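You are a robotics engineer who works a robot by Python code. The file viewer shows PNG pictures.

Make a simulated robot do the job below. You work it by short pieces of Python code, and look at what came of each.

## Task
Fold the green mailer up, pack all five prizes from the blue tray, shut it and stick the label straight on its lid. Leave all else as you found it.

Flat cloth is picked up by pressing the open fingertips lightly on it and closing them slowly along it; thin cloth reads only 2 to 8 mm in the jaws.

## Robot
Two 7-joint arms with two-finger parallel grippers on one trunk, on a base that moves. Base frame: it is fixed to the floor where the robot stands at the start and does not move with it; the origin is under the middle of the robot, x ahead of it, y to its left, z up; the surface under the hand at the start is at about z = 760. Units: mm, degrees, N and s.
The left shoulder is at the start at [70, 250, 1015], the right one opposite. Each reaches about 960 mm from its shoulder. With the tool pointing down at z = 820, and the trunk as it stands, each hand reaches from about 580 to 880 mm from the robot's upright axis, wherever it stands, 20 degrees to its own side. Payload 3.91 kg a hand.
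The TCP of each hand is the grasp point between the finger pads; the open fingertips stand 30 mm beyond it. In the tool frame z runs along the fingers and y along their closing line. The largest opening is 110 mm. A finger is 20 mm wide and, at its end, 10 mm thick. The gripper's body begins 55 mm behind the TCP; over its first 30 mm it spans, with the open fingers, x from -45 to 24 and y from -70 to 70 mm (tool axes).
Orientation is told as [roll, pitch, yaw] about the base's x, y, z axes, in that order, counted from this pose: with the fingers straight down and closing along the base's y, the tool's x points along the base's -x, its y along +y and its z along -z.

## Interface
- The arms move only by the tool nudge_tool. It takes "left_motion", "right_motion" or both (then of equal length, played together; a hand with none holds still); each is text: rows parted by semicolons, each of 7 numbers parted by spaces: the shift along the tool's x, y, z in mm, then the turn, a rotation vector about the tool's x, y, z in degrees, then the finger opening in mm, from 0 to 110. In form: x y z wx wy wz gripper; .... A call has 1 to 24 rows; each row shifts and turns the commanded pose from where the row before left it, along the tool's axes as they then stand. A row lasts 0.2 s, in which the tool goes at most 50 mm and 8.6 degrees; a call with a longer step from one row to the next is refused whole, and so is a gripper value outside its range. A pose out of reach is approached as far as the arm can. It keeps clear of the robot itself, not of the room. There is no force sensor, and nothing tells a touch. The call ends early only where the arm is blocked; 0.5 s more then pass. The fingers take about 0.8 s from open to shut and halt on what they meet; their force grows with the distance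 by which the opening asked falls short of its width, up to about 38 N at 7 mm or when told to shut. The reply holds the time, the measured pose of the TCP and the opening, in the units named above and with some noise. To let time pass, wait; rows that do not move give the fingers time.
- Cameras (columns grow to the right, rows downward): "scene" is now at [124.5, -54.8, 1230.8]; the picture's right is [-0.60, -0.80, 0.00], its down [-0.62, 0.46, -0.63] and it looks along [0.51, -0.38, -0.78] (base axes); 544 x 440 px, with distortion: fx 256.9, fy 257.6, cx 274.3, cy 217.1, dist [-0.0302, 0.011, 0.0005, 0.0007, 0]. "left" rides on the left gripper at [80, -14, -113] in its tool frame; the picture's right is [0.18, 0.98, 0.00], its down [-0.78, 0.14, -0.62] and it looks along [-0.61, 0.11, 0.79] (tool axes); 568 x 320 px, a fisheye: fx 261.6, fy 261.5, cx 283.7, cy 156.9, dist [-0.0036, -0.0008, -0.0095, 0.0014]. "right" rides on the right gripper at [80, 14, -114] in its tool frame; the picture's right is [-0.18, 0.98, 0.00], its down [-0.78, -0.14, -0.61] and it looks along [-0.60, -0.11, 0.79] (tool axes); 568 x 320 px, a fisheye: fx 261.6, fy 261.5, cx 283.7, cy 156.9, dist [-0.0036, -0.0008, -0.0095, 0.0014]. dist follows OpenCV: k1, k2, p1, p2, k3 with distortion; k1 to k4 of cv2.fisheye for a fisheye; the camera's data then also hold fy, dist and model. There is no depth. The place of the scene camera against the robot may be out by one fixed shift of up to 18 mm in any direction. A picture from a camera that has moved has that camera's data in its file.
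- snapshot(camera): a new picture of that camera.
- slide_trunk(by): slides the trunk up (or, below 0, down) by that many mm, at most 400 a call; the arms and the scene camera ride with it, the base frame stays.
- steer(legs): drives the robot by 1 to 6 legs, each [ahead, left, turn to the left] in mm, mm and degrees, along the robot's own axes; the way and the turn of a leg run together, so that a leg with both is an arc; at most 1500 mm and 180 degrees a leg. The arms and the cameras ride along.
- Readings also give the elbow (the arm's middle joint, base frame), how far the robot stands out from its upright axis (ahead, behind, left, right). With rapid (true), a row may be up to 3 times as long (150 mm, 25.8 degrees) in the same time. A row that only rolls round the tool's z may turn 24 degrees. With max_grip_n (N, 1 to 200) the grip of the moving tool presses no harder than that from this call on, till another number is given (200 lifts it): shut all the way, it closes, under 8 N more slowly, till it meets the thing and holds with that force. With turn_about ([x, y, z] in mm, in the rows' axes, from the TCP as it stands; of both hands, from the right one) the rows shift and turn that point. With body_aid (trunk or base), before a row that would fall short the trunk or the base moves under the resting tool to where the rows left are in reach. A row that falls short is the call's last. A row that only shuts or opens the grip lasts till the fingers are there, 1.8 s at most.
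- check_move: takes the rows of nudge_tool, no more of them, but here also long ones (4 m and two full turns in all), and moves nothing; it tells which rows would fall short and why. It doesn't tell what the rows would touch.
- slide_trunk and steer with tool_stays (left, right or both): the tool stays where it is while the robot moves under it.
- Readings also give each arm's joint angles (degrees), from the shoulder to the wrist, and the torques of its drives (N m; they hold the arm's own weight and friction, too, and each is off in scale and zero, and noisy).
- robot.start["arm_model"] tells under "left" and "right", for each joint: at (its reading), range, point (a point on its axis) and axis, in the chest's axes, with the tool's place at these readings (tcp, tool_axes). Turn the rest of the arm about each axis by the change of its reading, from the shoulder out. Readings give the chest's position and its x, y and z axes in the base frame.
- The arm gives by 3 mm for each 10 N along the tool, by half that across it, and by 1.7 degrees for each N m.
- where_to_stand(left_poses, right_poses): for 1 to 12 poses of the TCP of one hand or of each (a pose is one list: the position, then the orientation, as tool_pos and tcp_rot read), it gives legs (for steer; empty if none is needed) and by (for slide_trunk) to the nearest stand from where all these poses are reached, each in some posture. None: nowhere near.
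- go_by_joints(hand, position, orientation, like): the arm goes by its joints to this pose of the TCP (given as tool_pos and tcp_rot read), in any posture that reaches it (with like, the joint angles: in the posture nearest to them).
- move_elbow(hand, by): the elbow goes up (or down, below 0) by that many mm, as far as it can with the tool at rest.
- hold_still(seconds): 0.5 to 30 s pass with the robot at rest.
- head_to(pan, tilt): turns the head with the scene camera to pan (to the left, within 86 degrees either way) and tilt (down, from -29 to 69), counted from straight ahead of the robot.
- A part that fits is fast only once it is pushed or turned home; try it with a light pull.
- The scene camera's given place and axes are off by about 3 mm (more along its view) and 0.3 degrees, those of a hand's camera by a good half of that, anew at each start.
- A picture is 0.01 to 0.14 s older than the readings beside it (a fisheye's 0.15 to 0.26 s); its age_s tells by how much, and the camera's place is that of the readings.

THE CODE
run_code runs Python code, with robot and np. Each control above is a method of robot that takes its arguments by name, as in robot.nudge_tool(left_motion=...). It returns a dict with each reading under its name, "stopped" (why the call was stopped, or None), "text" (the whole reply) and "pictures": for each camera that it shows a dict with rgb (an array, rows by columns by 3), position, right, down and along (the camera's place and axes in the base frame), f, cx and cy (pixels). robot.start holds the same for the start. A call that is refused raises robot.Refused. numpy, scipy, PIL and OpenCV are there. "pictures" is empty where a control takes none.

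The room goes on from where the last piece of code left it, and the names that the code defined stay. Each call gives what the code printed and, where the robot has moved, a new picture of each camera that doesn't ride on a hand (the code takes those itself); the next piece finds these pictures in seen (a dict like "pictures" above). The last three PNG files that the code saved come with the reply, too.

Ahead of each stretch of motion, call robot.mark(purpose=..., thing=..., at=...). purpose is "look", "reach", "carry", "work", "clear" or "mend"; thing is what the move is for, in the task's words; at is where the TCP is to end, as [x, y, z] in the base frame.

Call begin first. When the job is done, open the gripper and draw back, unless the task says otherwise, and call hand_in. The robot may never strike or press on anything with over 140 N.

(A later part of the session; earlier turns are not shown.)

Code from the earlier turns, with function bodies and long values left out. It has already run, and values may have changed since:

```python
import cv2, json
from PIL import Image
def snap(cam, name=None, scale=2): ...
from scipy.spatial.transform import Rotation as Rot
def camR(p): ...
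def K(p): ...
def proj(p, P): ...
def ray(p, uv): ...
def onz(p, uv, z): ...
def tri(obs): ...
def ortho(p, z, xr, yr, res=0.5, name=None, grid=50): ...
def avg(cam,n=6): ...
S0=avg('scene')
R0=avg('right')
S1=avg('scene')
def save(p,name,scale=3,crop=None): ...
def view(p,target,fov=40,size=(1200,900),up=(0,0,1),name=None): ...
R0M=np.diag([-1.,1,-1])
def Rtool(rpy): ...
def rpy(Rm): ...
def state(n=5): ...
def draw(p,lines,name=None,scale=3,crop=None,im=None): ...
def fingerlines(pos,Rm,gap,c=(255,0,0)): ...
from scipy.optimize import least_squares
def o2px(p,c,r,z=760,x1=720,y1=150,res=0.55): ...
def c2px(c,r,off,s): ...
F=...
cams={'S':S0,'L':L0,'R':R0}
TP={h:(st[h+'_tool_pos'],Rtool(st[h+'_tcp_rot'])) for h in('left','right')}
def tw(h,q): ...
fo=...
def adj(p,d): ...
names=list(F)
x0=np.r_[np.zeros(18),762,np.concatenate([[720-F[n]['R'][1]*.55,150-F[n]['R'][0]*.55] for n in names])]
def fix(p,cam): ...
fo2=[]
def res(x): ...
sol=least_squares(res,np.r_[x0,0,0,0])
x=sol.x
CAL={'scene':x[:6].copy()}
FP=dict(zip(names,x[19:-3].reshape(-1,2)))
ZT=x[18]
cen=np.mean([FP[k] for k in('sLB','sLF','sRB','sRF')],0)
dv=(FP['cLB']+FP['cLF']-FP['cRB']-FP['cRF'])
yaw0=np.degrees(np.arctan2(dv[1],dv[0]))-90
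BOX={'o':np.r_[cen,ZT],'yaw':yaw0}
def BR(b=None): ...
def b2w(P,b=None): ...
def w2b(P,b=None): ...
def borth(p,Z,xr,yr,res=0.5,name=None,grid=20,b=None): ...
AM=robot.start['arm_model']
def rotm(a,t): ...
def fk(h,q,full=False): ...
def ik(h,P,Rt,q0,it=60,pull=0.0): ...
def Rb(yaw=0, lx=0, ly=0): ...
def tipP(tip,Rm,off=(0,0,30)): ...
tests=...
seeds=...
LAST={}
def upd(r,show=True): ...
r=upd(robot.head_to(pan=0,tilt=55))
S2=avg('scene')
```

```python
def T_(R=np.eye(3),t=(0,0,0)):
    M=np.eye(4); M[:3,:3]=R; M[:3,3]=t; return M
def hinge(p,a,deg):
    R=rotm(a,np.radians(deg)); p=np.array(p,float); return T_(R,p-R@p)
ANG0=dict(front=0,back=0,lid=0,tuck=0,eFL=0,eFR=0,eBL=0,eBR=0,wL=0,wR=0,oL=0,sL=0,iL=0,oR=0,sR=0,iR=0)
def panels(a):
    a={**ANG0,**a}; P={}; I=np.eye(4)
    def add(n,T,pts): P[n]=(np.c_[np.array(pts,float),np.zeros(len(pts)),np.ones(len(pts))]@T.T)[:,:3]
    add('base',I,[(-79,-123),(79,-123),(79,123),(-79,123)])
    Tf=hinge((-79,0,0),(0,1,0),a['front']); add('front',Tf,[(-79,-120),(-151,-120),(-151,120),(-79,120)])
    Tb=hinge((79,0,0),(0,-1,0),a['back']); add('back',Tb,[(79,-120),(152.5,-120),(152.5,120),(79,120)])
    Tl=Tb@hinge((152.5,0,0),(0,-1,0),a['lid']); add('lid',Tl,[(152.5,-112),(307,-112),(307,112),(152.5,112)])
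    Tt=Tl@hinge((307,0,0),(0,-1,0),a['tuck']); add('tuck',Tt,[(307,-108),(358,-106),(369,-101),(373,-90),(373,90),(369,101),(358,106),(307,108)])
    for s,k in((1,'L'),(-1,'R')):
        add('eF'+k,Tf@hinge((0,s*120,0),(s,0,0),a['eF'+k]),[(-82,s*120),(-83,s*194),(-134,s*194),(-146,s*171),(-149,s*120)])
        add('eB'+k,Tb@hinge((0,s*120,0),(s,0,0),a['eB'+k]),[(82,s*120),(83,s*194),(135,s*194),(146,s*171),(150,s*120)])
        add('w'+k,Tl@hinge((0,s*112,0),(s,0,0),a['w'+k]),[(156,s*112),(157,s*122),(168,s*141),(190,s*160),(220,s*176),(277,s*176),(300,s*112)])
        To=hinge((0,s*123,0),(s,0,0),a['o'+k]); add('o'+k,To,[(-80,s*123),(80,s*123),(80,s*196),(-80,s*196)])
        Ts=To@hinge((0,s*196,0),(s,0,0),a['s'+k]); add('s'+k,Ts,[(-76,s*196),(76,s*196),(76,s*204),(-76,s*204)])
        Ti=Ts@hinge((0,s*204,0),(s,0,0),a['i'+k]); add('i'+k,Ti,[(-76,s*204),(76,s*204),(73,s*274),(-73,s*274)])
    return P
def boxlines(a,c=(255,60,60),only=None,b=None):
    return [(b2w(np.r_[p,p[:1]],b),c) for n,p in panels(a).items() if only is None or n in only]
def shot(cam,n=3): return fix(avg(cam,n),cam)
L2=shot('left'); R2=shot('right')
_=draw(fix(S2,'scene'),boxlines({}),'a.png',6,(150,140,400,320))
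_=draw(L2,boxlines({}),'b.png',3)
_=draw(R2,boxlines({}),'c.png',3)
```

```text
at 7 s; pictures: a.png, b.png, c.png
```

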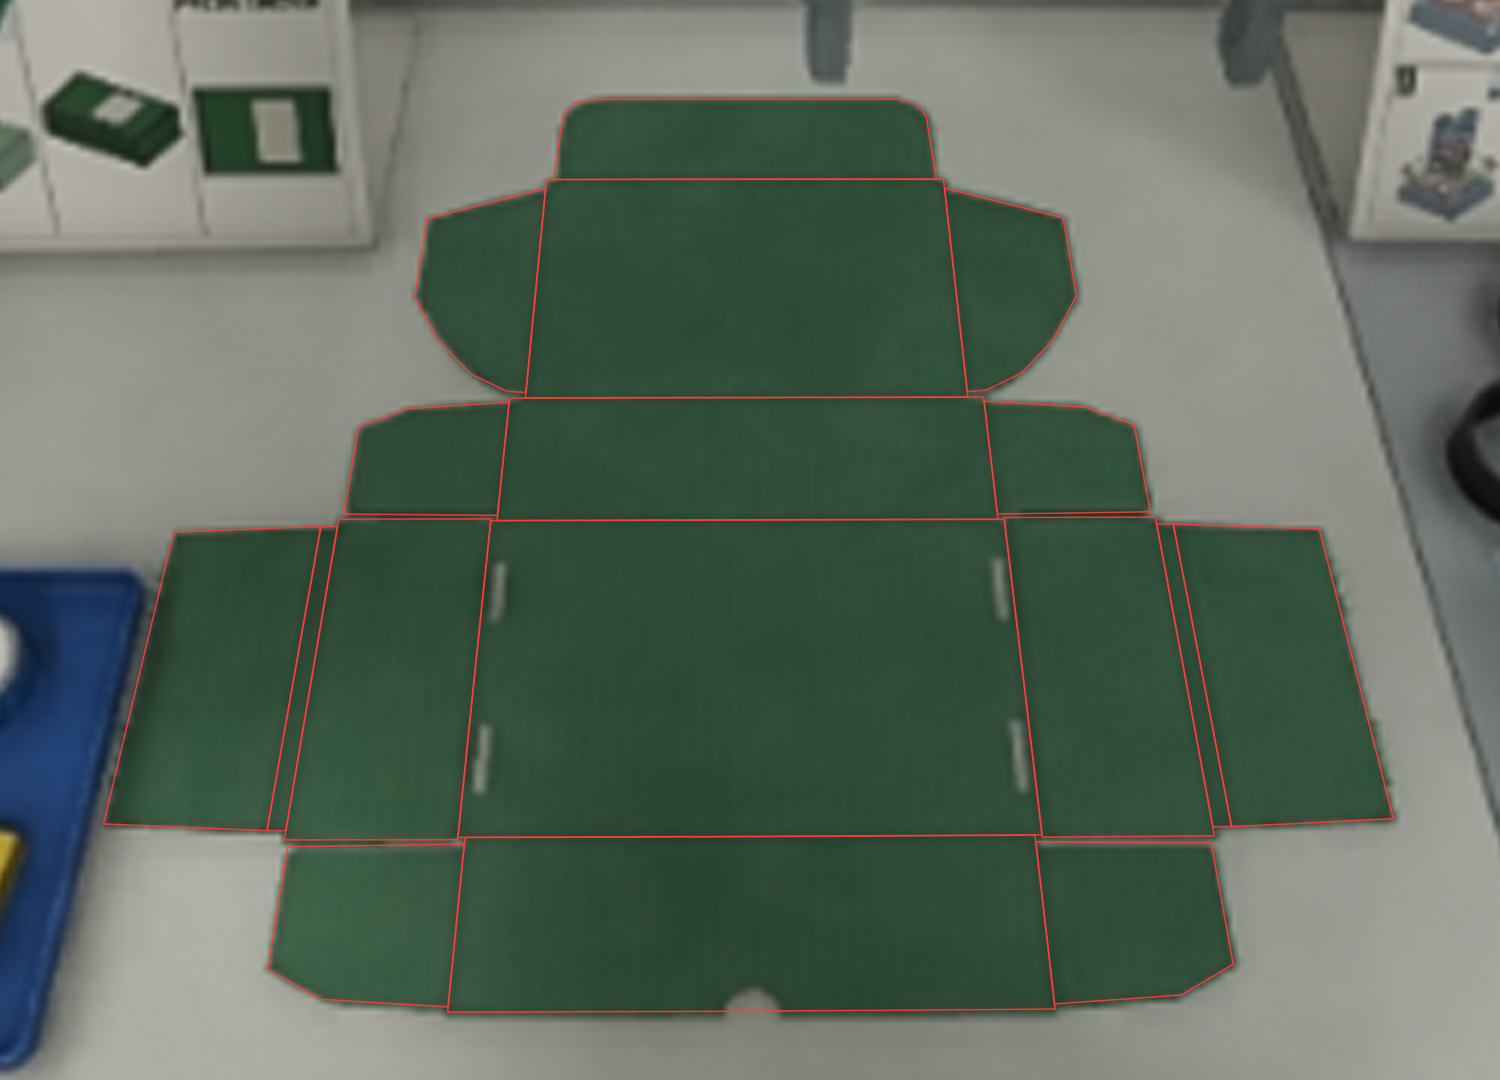

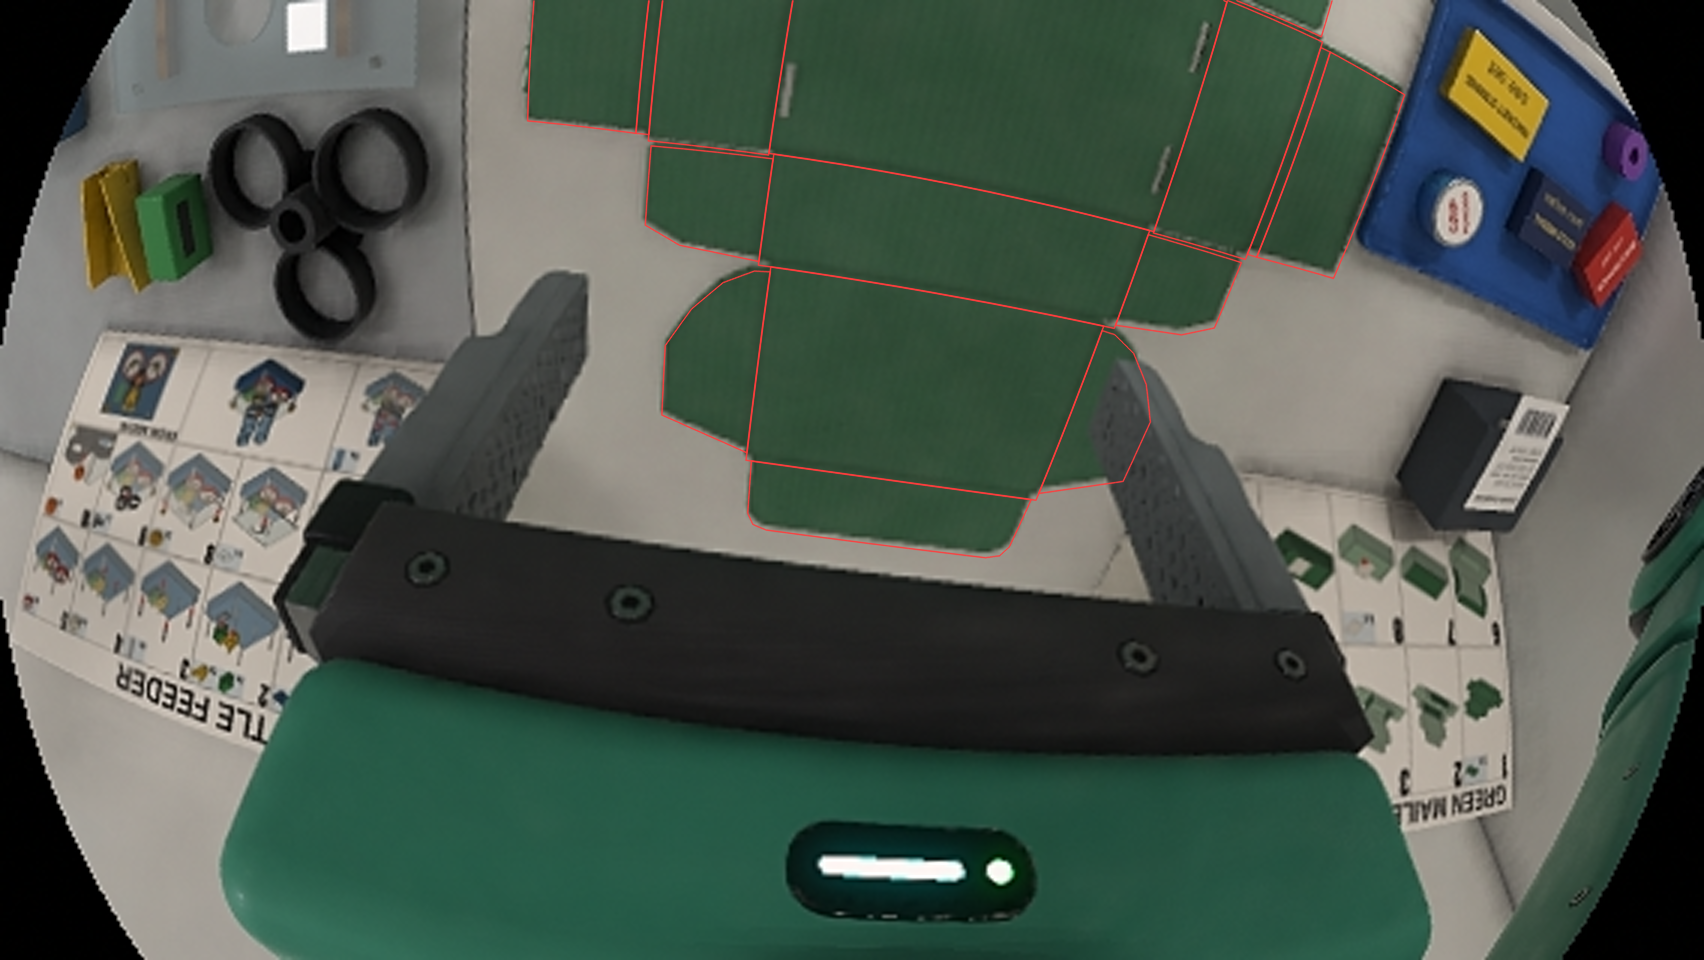

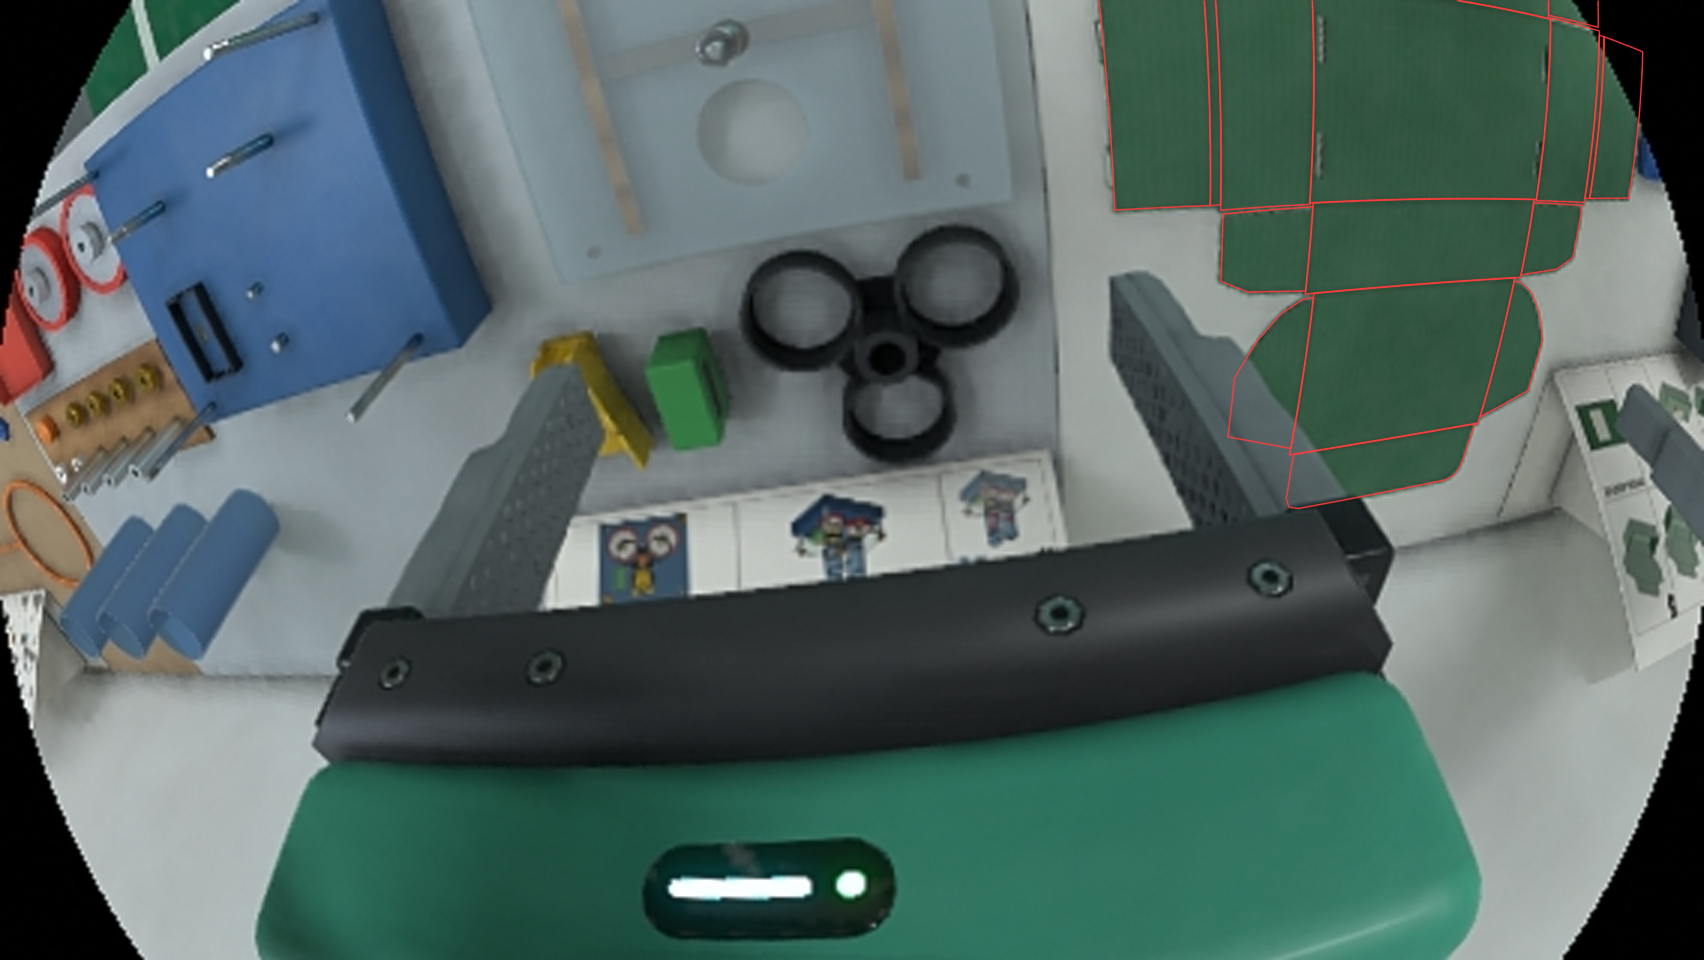

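```python
from scipy.spatial.transform import Slerp
CMD={}
def sync(h):
    CMD[h]=dict(P=LAST[h+'_tool_pos'].copy(),R=Rtool(LAST[h+'_tcp_rot']),g=CMD.get(h,{}).get('g',110.))
sync('left'); sync('right')
def W(pt,Rm,g,off=(0,0,30),n=1,v=45):
    # waypoint in box axes: the tool point `off` is at pt
    return dict(P=b2w(np.asarray(pt,float)-Rm@np.asarray(off,float)),R=BR()@Rm,g=float(g),n=n,off=np.asarray(off,float),v=v)
def expand(h,wps):
    cur=CMD[h]; out=[]
    for w in wps:
        off=w.get('off',np.zeros(3)); rv=Rot.from_matrix(cur['R'].T@w['R']).as_rotvec()
        a=cur['P']+cur['R']@off; b=w['P']+w['R']@off
        d=max(np.linalg.norm(w['P']-cur['P']),np.linalg.norm(b-a))
        n=int(max(w['n'],np.ceil(d/w.get('v',45)),np.ceil(np.degrees(np.linalg.norm(rv))/8.3)))
        for i in range(1,n+1):
            Rm=cur['R']@Rot.from_rotvec(rv*i/n).as_matrix()
            out.append(dict(P=a+(b-a)*i/n-Rm@off,R=Rm,g=cur['g']+(w['g']-cur['g'])*i/n))
        cur=w
    return out
def torows(start,poses):
    cur=start; rows=[]
    for p in poses:
        d=cur['R'].T@(p['P']-cur['P']); w=np.degrees(Rot.from_matrix(cur['R'].T@p['R']).as_rotvec())
        rows.append(' '.join(f'{v:.3f}' for v in np.r_[d,w])+f" {np.clip(p['g'],0,110):.1f}"); cur=p
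    return '; '.join(rows)
def plan(left=None,right=None):
    E={h:expand(h,w) for h,w in(('left',left),('right',right)) if w}
    n=max(len(e) for e in E.values())
    for h in E: E[h]+= [E[h][-1]]*(n-len(E[h]))
    return E,n
def check(left=None,right=None):
    E,n=plan(left,right); k=int(np.ceil(n/24)); idx=list(range(n-1,-1,-k))[::-1]
    r=robot.check_move(**{h+'_motion':torows(CMD[h],[E[h][i] for i in idx]) for h in E}); print(n,'rows:',r['text'])
def report():
    for h in('left','right'):
        Rm=Rtool(LAST[h+'_tcp_rot']); e=(LAST[h+'_tool_pos']-CMD[h]['P'])@BR()
        er=np.degrees(Rot.from_matrix(Rm@CMD[h]['R'].T).as_rotvec())@BR()
        print(f" {h}: tip",w2b(LAST[h+'_tool_pos']+Rm@[0,0,30]).round(1),'err',e.round(1),er.round(1),'gap',LAST[h+'_finger_gap'],'q',LAST[h+'_joint angles'].round(0),'tau',LAST[h+'_joint torques'].round(1),'elb',w2b(LAST[h+'_elbow']).round(0))
def go(left=None,right=None,quiet=False,**kw):
    E,n=plan(left,right); k=int(np.ceil(n/24)); m=int(np.ceil(n/k))
    for i in range(0,n,m):
        r=robot.nudge_tool(**{h+'_motion':torows(CMD[h],E[h][i:i+m]) for h in E},**kw); upd(r,False)
        if r['stopped']:
            print('STOPPED',r['stopped']); print(r['text'])
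            for h in E:
                CMD[h]=dict(E[h][min(i+m,n)-1])
            report()
            for h in E: sync(h)
            return r
        for h in E: CMD[h]=dict(E[h][min(i+m,n)-1])
    if not quiet: print('t',r['t'],'rows',n); report()
    return r
def chest():
    return LAST['chest position'],np.asarray(LAST['chest axes']).T
def ikw(h,w,q0,pull=0.3):
    c,A=chest(); return ik(h,A.T@(w['P']-c),A.T@w['R'],q0,80,pull)
def fkb(h,q):
    c,A=chest(); P,Rt,pts,_=fk(h,q,True); return w2b(c+A@(P+Rt@[0,0,30])),w2b(c+pts@A.T)
RH=Rb(0,-35,0)
holdL=[W([-20,55,25],RH,90,(10,0,30))]
check(left=holdL)
wt=W([250,-60,150],Rb(90,2,0),110)
for s in ([60,30,-60,80,90,-90,40],[80,10,-80,70,90,-100,70]):
    q,e,mg=ikw('right',wt,s); print(q,e,mg)
q0=LAST['right_joint angles']
for t in np.linspace(0,1,11):
    tip,pts=fkb('right',q0+(q-q0)*t); print(round(t,1),tip.round(0),'wrist',pts[5].round(0),'elbow',pts[3].round(0))
```

```text
8 rows: every row is in reach
[ 90.74  16.23 -96.93  65.73  94.94 -85.47 -41.09] 0.0008214820355316343 29.531012718024925
[ 90.87  16.21 -97.18  65.73  95.15 -85.33 -41.1 ] 0.0005758259045427364 29.670948535243113
0.0 [ -41. -429.  339.] wrist [ -41. -429.  559.] elbow [-313. -624.  400.]
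0.1 [   5. -311.  348.] wrist [   7. -416.  541.] elbow [-269. -613.  392.]
0.2 [  46. -212.  399.] wrist [  53. -395.  521.] elbow [-226. -597.  386.]
0.3 [ 105. -149.  466.] wrist [  97. -366.  500.] elbow [-185. -575.  382.]
0.4 [ 189. -121.  513.] wrist [ 136. -331.  479.] elbow [-147. -550.  380.]
0.5 [ 285. -112.  513.] wrist [ 169. -291.  457.] elbow [-112. -520.  381.]
0.6 [ 367. -109.  458.] wrist [ 198. -247.  436.] elbow [ -81. -486.  383.]
0.7 [ 410. -102.  365.] wrist [ 220. -201.  416.] elbow [ -53. -450.  388.]
0.8 [398. -89. 262.] wrist [ 238. -154.  398.] elbow [ -30. -410.  393.]
0.9 [338. -74. 184.] wrist [ 250. -107.  383.] elbow [ -12. -368.  400.]
1.0 [250. -60. 150.] wrist [258. -60. 370.] elbow [   1. -325.  407.]
at 7 s; pictures: scene
```

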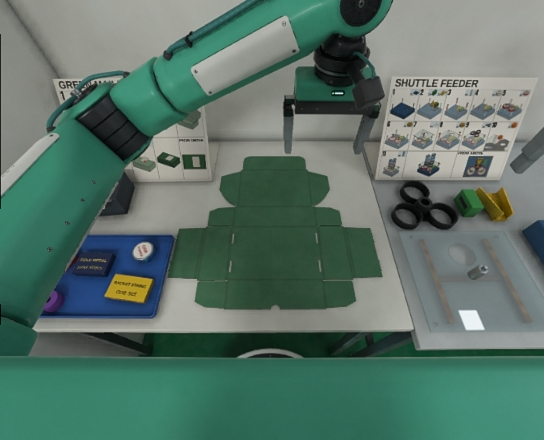

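```python
robot.mark(purpose="reach", thing="green mailer (hold its floor down)", at=W([-20,55,-3],RH,90,(10,0,30))['P'].round().tolist())
r=go(left=[W([-20,55,22],RH,90,(10,0,30)),W([-20,55,5],RH,90,(10,0,30)),W([-20,55,-3.5],RH,90,(10,0,30),n=2)])
def tipb(h,off): return w2b(LAST[h+'_tool_pos']+Rtool(LAST[h+'_tcp_rot'])@np.asarray(off,float))
print(tipb('left',(10,50,30)),tipb('left',(10,-50,30)))
L3=shot('left'); _=draw(L3,boxlines({}),'a.png',3)
for tgt in([130,-140,200],[100,-160,200]):
    wt=W(tgt,Rb(90,2,0),110); q,e,mg=ikw('right',wt,[80,20,-70,90,95,-95,-30]); print(q,e,mg)
    q0=LAST['right_joint angles']; a=fkb('right',q0)[0]; b=fkb('right',q)[0]
    for t in np.linspace(0,1,11):
        tip,pts=fkb('right',q0+(q-q0)*t); print(round(t,1),tip.round(0),np.linalg.norm(np.cross(tip-a,(b-a)/np.linalg.norm(b-a))).round())
```

```text
t 10.2 rows 11
 left: tip [-11.4  50.5   6.1] err [ 0.2 -4.5  3.7] [-0.1 -0.6  0.1] gap 90.4 q [  74.   20. -115.  124.   26.  -90.  117.] tau [13.8  0.8  3.3  4.3  1.  -0.   0.1] elb [-21. 388. 286.]
 right: tip [ -38.1 -431.7  342.3] err [-0.4 -0.4 -0.3] [0. 0. 0.] gap 109.9 q [  77.   81.  -49.  118.  -78.  115. -141.] tau [10.6  3.2  8.  -1.4  0.1  0.1  0. ] elb [-314. -624.  399.]
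[-19.59 100.47   0.2 ] [-19.44   0.47   0.34]
[  99.28   35.98 -100.38   98.01   98.6   -85.15  -29.4 ] 0.0002316873215037494 29.85460292285866
0.0 [ -42. -430.  340.] 0.0
0.1 [ -15. -312.  349.] 64.0
0.2 [   4. -212.  399.] 153.0
0.3 [  36. -147.  470.] 241.0
0.4 [  94. -117.  527.] 306.0
0.5 [ 172. -109.  542.] 335.0
0.6 [ 246. -108.  503.] 324.0
0.7 [ 287. -108.  419.] 271.0
0.8 [ 278. -111.  319.] 186.0
0.9 [ 218. -121.  237.] 88.0
1.0 [ 130. -140.  200.] 0.0
[  99.79   40.66 -100.48  104.6    98.03  -85.17  -27.45] 0.0002594317176236943 29.834189867150457
0.0 [ -42. -430.  340.] 0.0
0.1 [ -18. -313.  348.] 64.0
0.2 [  -4. -213.  397.] 155.0
0.3 [  23. -148.  467.] 243.0
0.4 [  76. -118.  525.] 308.0
0.5 [ 150. -111.  541.] 338.0
0.6 [ 221. -112.  504.] 328.0
0.7 [ 261. -115.  421.] 277.0
0.8 [ 250. -121.  321.] 192.0
0.9 [ 190. -135.  238.] 92.0
1.0 [ 100. -160.  200.] 0.0
at 10 s; pictures: scene, a.png
```

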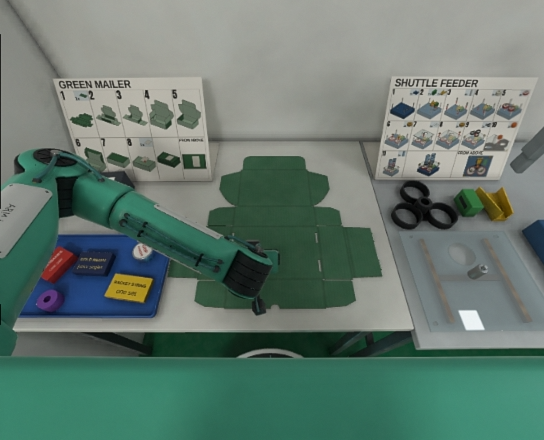

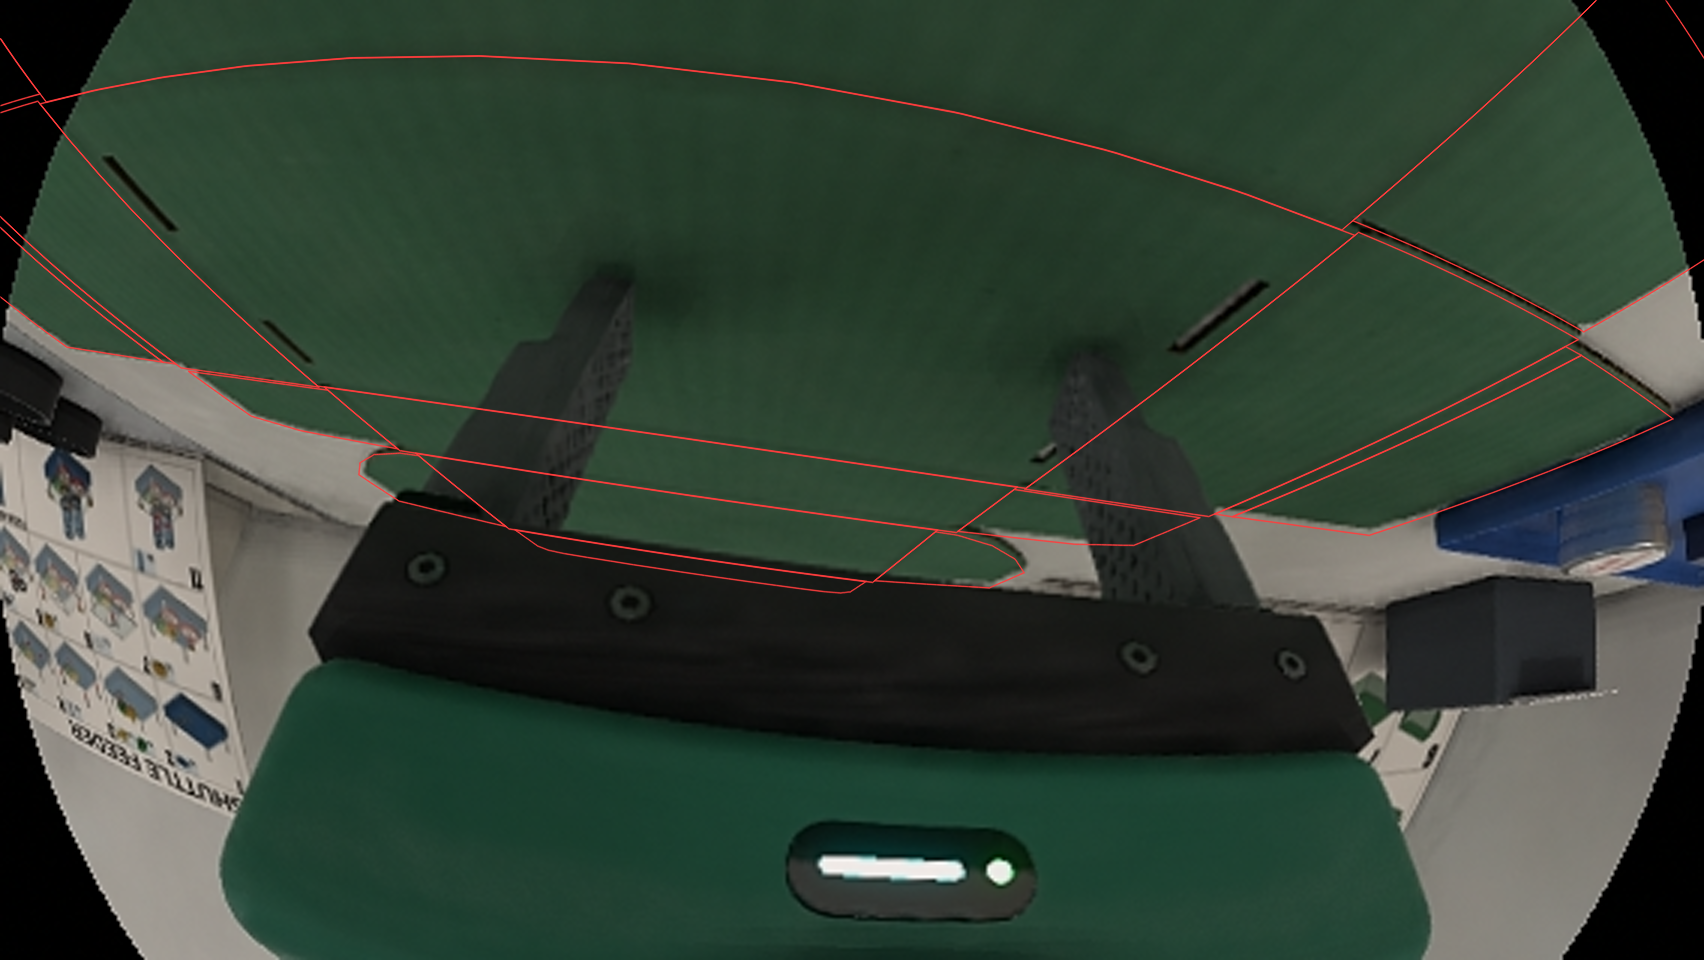

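```python
S3=shot('scene',8); _=view(S3,b2w([300,410,110]),30,(1400,1000),name='a.png')
wt=W([140,-130,220],Rb(90,2,0),110); q,e,mg=ikw('right',wt,[80,20,-70,90,95,-95,-30])
robot.mark(purpose="reach", thing="green mailer (far edge of the lid's flap)", at=wt['P'].round().tolist())
try:
    r=upd(robot.go_by_joints(hand='right',position=wt['P'].tolist(),orientation=rpy(wt['R']).tolist(),like=q.round(1).tolist()))
    CMD['right']=dict(P=wt['P'],R=wt['R'],g=110.); report()
except robot.Refused as e: print('refused',e)
```

```text
t 15.8 stopped None
  left box [-28.9  50.6  30.5] rot [ -0.2 -35.6  -3.8] gap 90.4 q [  74.   20. -115.  124.   26.  -90.  117.]
  right box [ 142.1 -131.   250. ] rot [ 2.1  0.  86.1] gap 109.9 q [100.  34. -98.  96.  99. -87. -30.]
 left: tip [-11.4  50.5   6.1] err [ 0.2 -4.4  3.7] [-0.2 -0.6  0. ] gap 90.4 q [  74.   20. -115.  124.   26.  -90.  117.] tau [13.4  0.7  3.5  3.9  1.1 -0.   0.1] elb [-22. 388. 288.]
 right: tip [ 141. -131.  220.] err [ 1.1 -1.   0. ] [-0.   0.1  0. ] gap 109.9 q [100.  34. -98.  96.  99. -87. -30.] tau [22.  -1.2  9.5 -0.6  0.  -0.1  0. ] elb [ -51. -440.  458.]
at 16 s; pictures: scene, a.png
```

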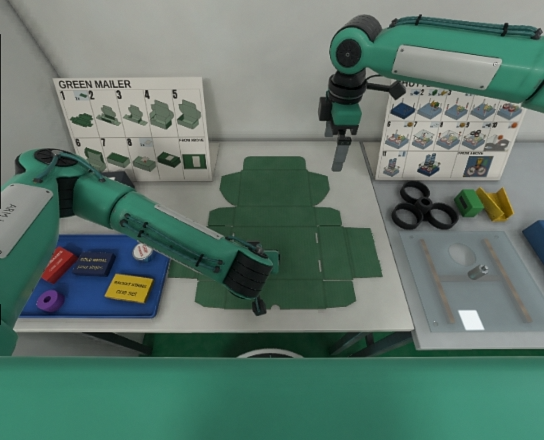

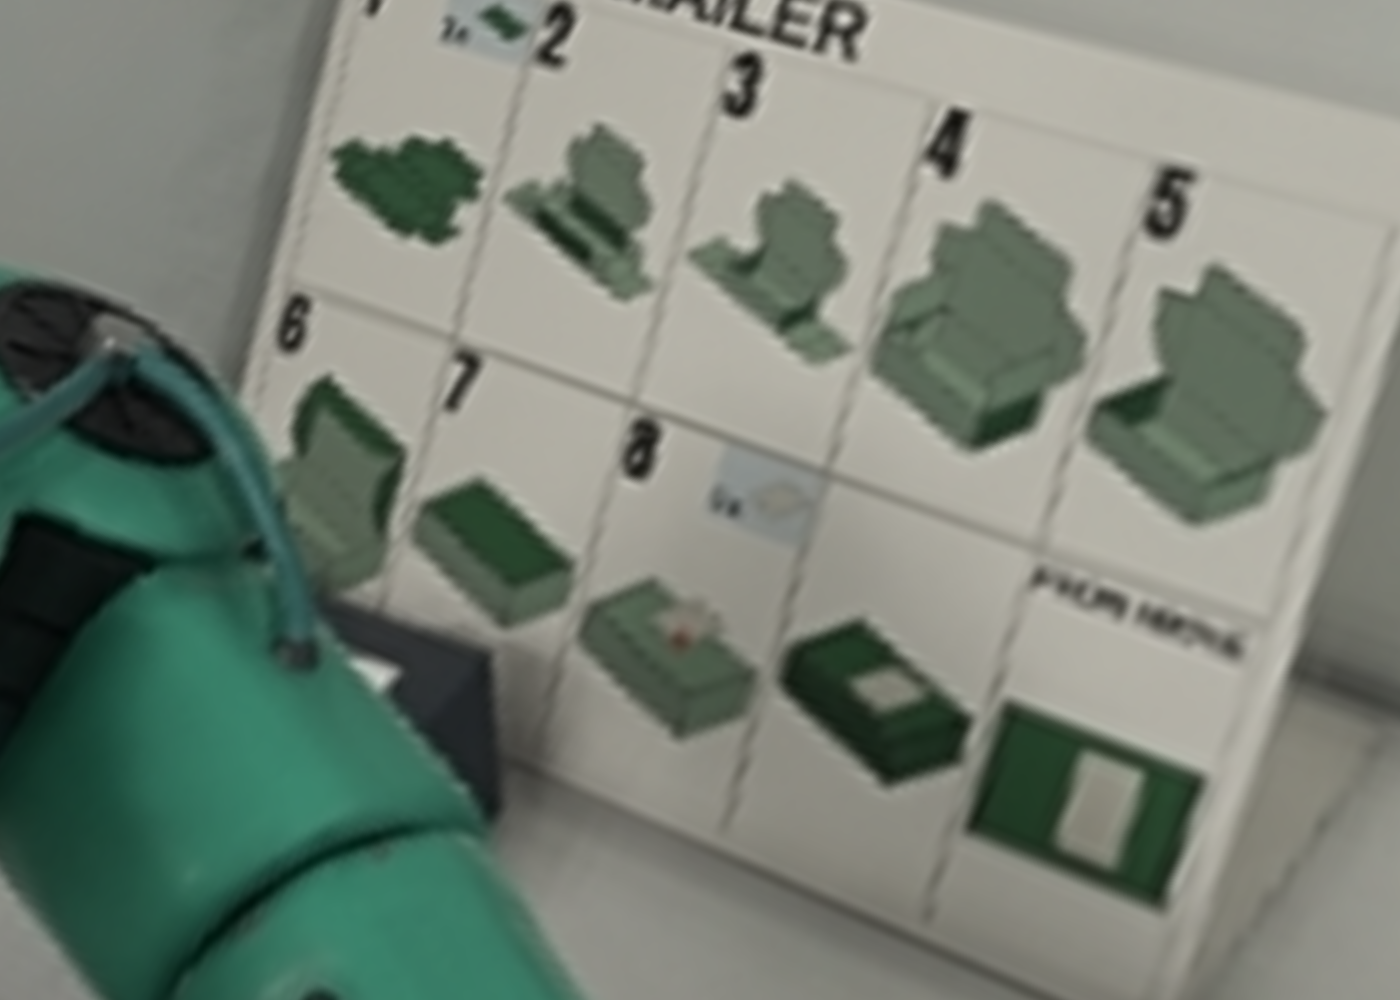

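```python
RT=Rb(90,2.5,0); OF=(0,-55,30)
wp=[W([380,-25,30],RT,110,OF),W([380,-25,6],RT,110,OF)]
check(right=wp)
r=go(right=wp)
print(tipb('right',OF),tipb('right',(0,55,30)))
R3=shot('right',4); _=draw(R3,boxlines({}),'a.png',3); save(R3,'b.png',8,(110,90,260,180))
```

```text
8 rows: every row is in reach
t 18.8 rows 8
 left: tip [-10.7  53.4   5.4] err [ 0.9 -1.5  3. ] [-0.2 -0.6  0. ] gap 90.3 q [  73.   20. -116.  124.   26.  -90.  117.] tau [12.7  1.   3.5  4.8  1.   0.2 -0. ] elb [-21. 385. 291.]
 right: tip [327.1 -21.7   8.9] err [1.9 3.4 0.5] [-0.1 -0.2  0.1] gap 109.9 q [  77.  -14. -106.    5.  102.  -78.  -72.] tau [27.9 -2.   1.  -1.5  0.1 -0.1 -0. ] elb [ -15. -118.  312.]
[382.01 -21.53   6.71] [272.1  -21.8   11.12]
at 19 s; pictures: scene, a.png, b.png
```

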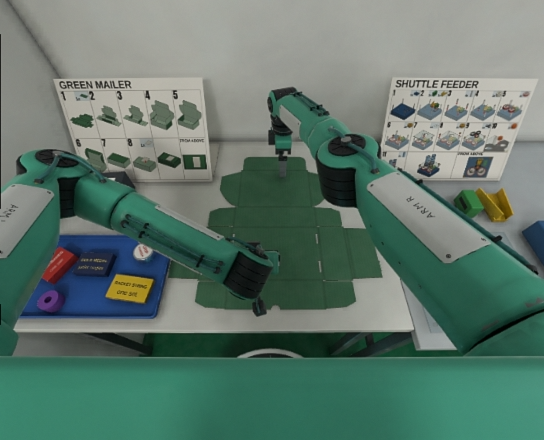

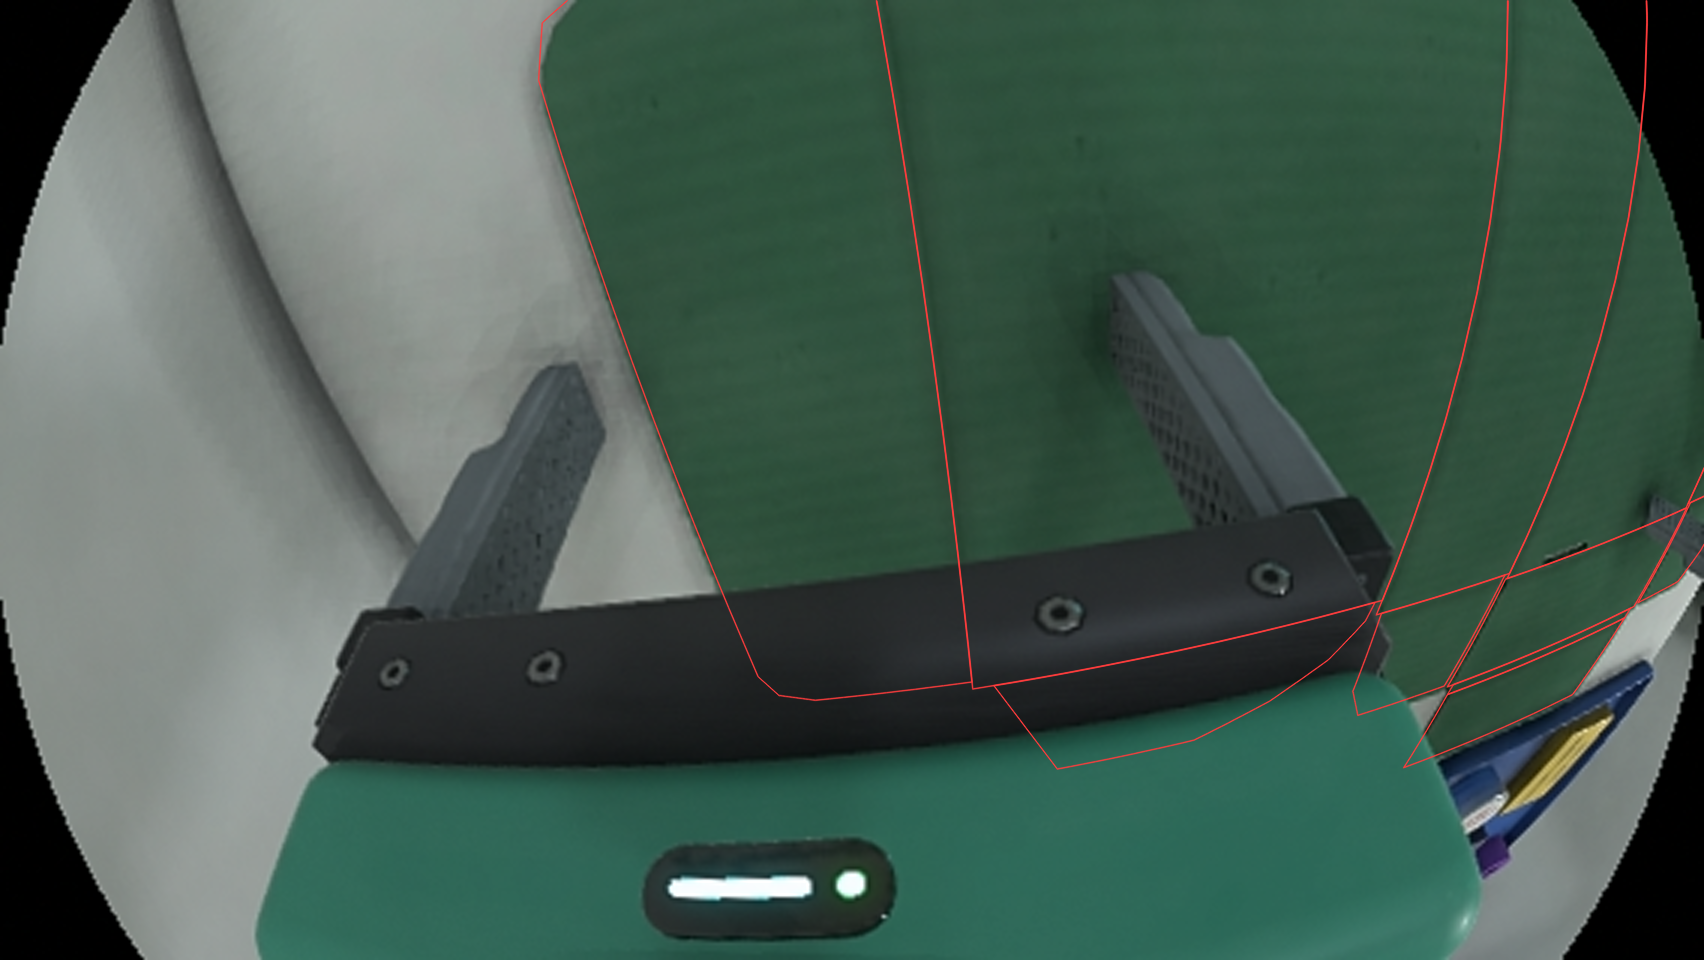

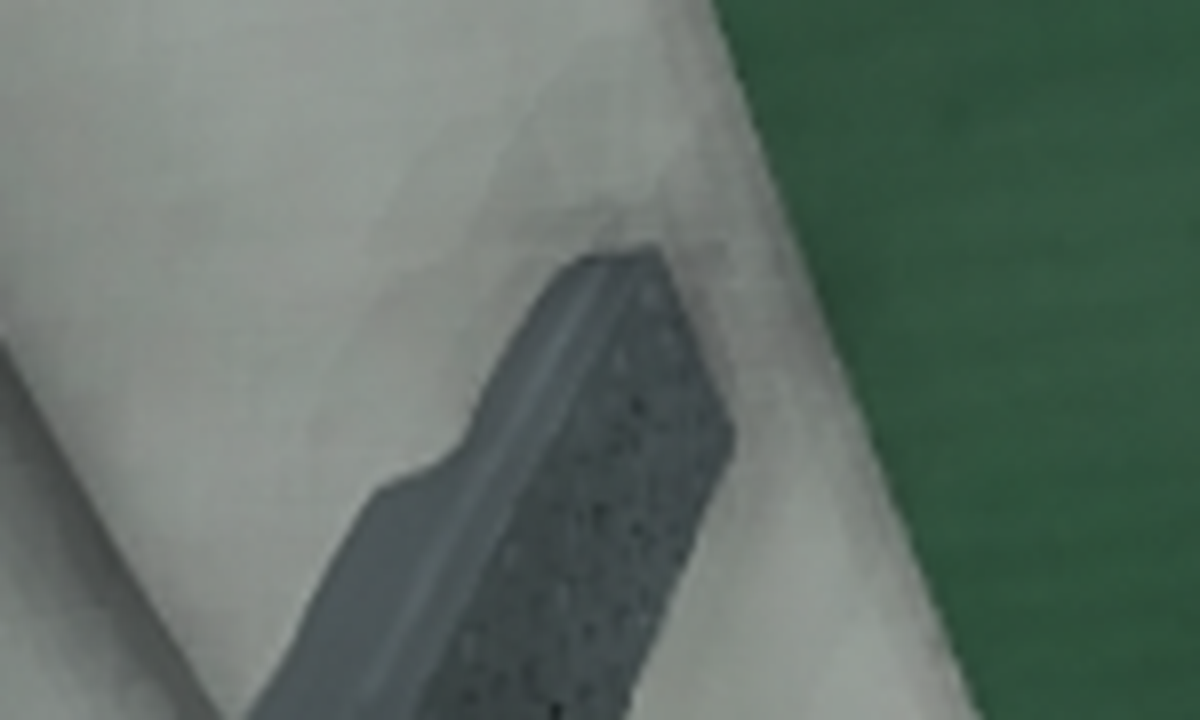

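```python
print(r['text'])
L4=shot('left'); S4=shot('scene',4)
a=borth(L3,0,(-100,100),(-140,230),0.3); b=borth(L4,0,(-100,100),(-140,230),0.3)
Image.fromarray(np.vstack([a,b])).save('a.png')
d=np.abs(L3['rgb'].astype(float)-L4['rgb']).mean(2); Image.fromarray(np.clip(d*6,0,255).astype(np.uint8)).resize((1136,640)).save('b.png')
_=borth(R3,0,(280,400),(-130,60),0.15,'c.png',10)
print(S3['position'],S4['position'],fix(S2,'scene')['position'])
```

```text
t: 18.8
left_tool_pos: [409.0, -261.8, 792.3]
left_tcp_rot: [-0.2, -35.6, -3.8]
left_finger_gap: 90.3
left_joint angles: [73.4, 19.7, -115.5, 124.2, 25.9, -90.3, 117.1]
left_joint torques: [12.66, 0.97, 3.5, 4.79, 1.03, 0.24, -0.05]
left_elbow: [438.8, 68.1, 1053.6]
right_tool_pos: [759.4, -361.2, 801.4]
right_tcp_rot: [2.3, 0.1, 86.2]
right_finger_gap: 109.9
right_joint angles: [76.6, -13.7, -106.0, 4.7, 102.2, -78.0, -71.8]
right_joint torques: [27.91, -1.95, 1.02, -1.54, 0.1, -0.06, -0.01]
right_elbow: [409.9, -433.8, 1074.7]
right joints allow a turn about the tool's z of: [0.0, 0.0]
trunk travel left (down, up): [-602.0, 338.0]
robot x, y, heading: [-25.9, -268.3, -4.4]
stands out: [859.0, 290.0, 444.0, 322.0]
chest position: [-18.0, -266.1, 1173.3]
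chest axes: [[0.9973, -0.0727, -0.0038], [0.0727, 0.9974, -0.0002], [0.0039, -0.0001, 1.0]]
head pan, tilt: [0.0, 55.0]
[ 111.48 -288.76 1382.03] [ 113.78 -286.26 1384.43] [ 112.98 -289.06 1382.63]
at 19 s; pictures: a.png, b.png, c.png
```

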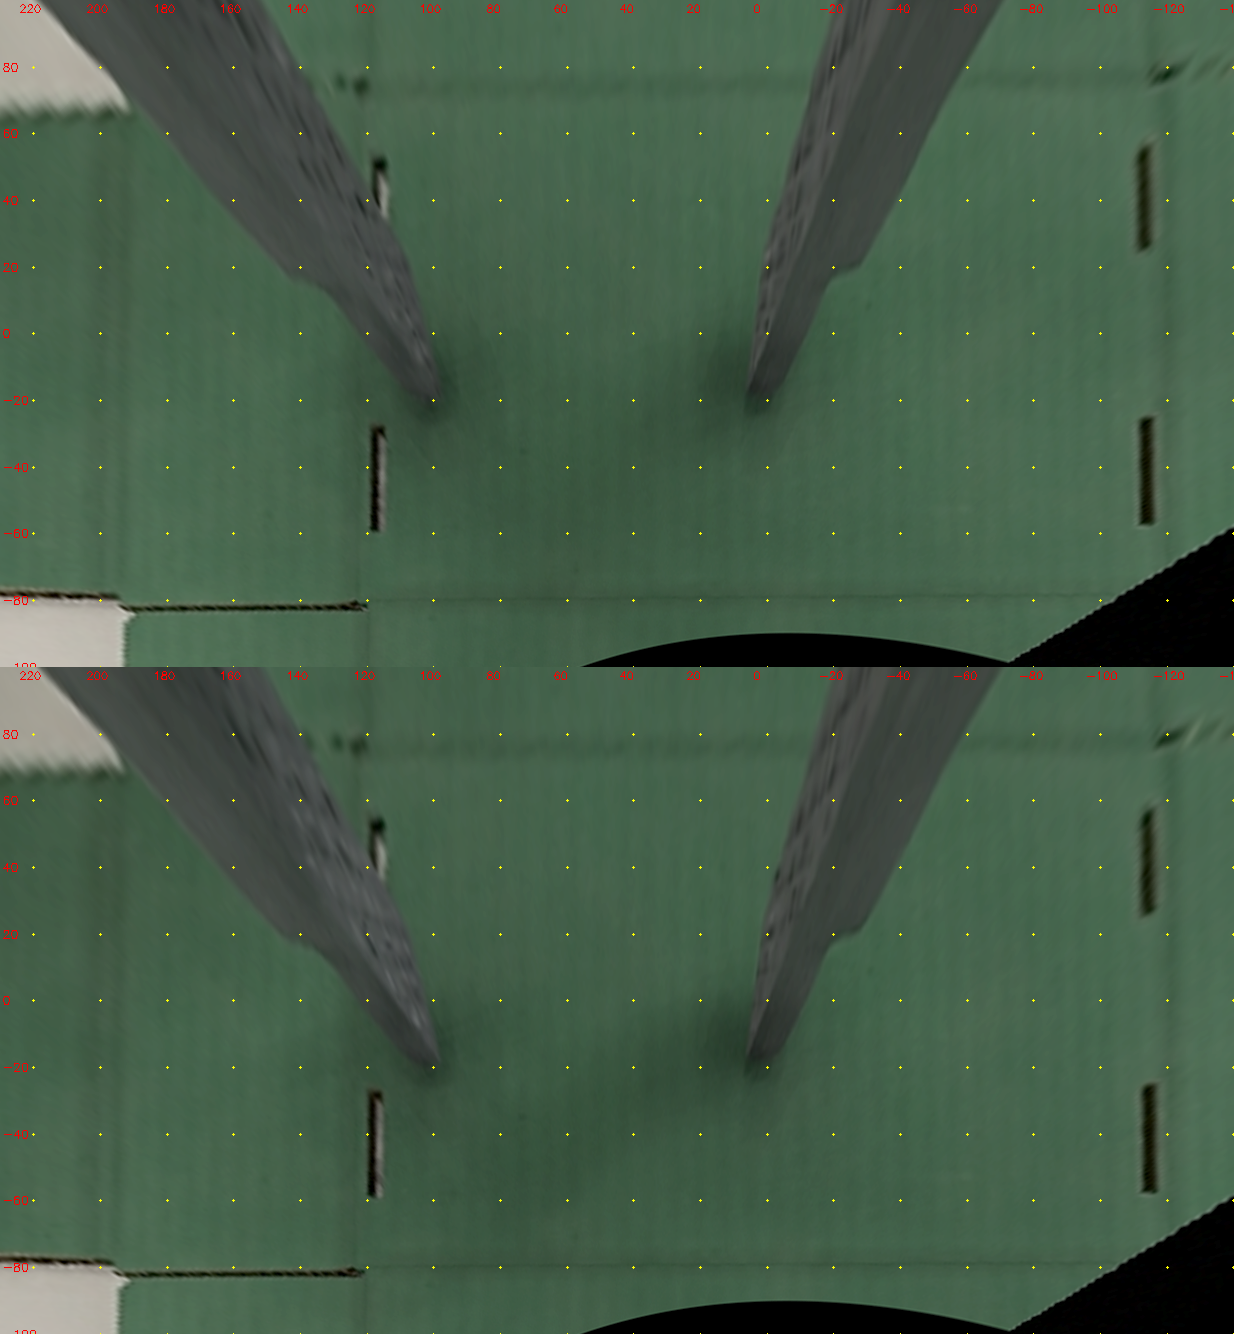

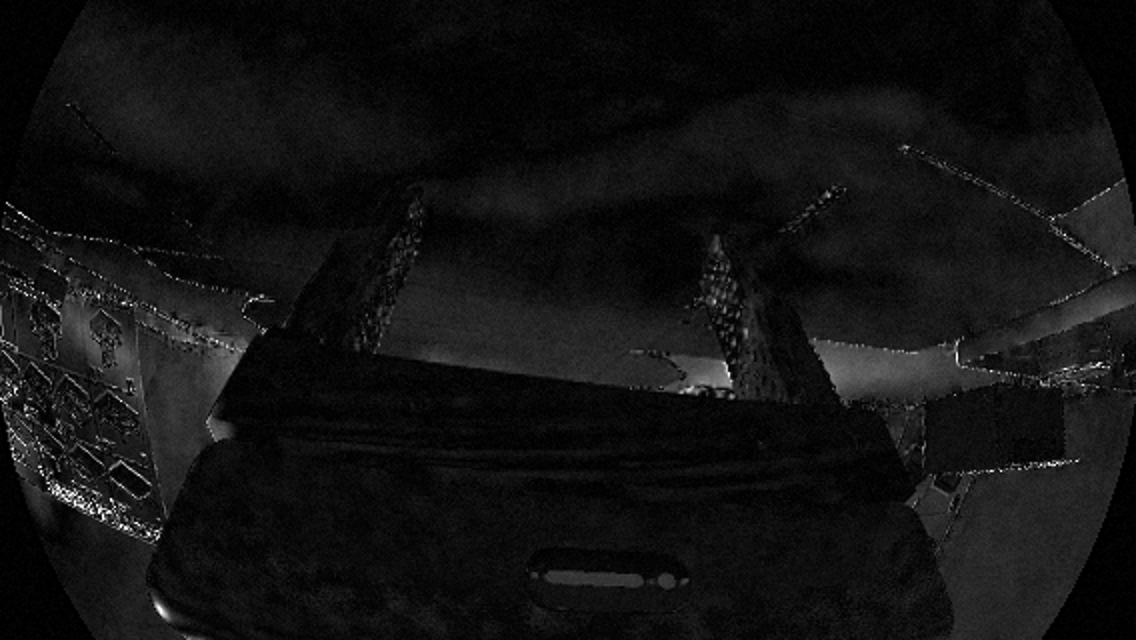

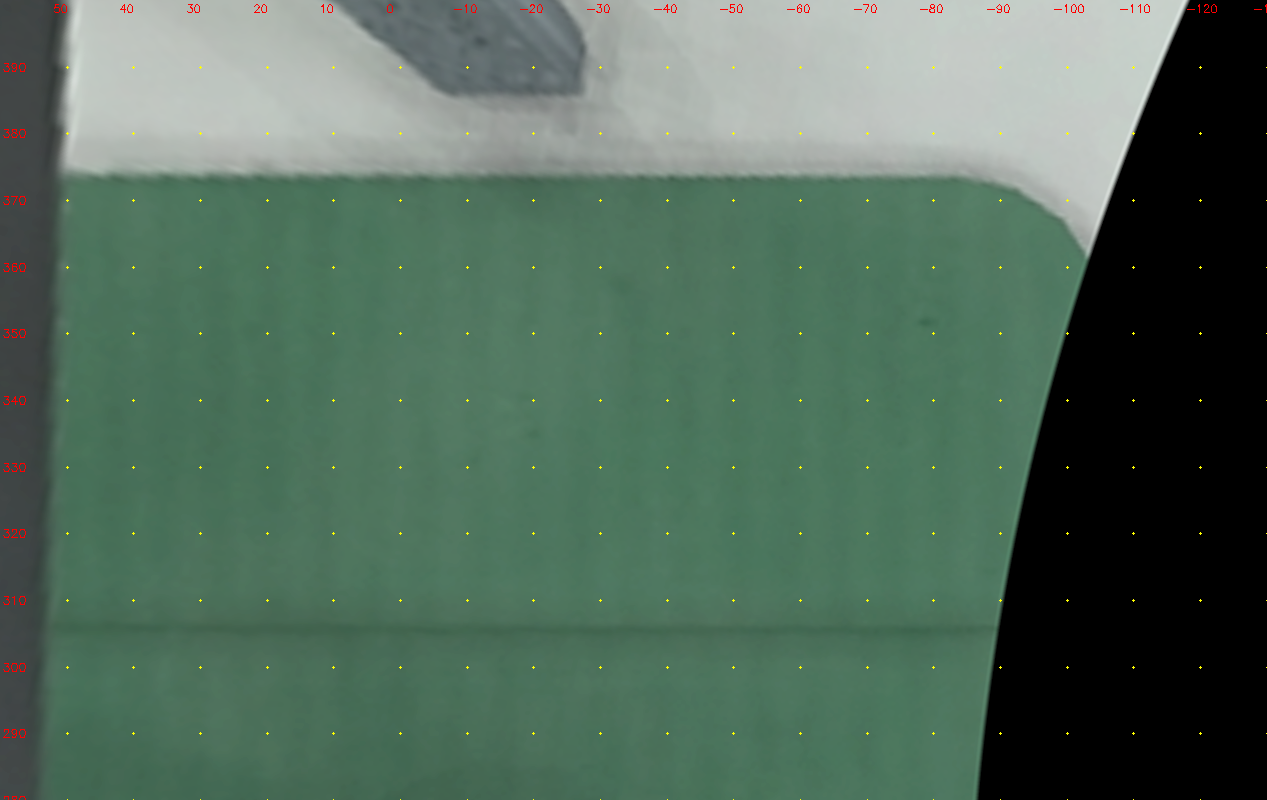

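```python
print(w2b(L3['position']),w2b(L4['position']))
print(np.degrees(Rot.from_matrix(camR(L4)@camR(L3).T).as_rotvec())@BR())
for h in('left','right'):
    p=robot.snapshot(camera=h)['pictures'][h]; Rm=Rtool(LAST[h+'_tcp_rot'])
    print(h,Rm.T@(p['position']-LAST[h+'_tool_pos']),(Rm.T@camR(p)).T.round(4).tolist())
    c,A=chest(); P,Rt=fk(h,LAST[h+'_joint angles']); print('  fk-reading',(c+A@P-LAST[h+'_tool_pos']).round(1))
```

```text
[-155.01   37.4    74.76] [-155.74   37.84   75.16]
[ 0.02 -0.09 -0.09]
left [  78.65  -15.2  -114.8 ] [[0.1775, 0.9841, -0.0031], [-0.7758, 0.138, -0.6158], [-0.6056, 0.1118, 0.7879]]
  fk-reading [-2.9  0.4 -2.1]
right [  82.84   15.97 -112.41] [[-0.1756, 0.9844, -0.0001], [-0.776, -0.1386, -0.6153], [-0.6059, -0.108, 0.7882]]
  fk-reading [-3.2  0.1 -2.4]
at 19 s; pictures: none, as the robot has not moved
```

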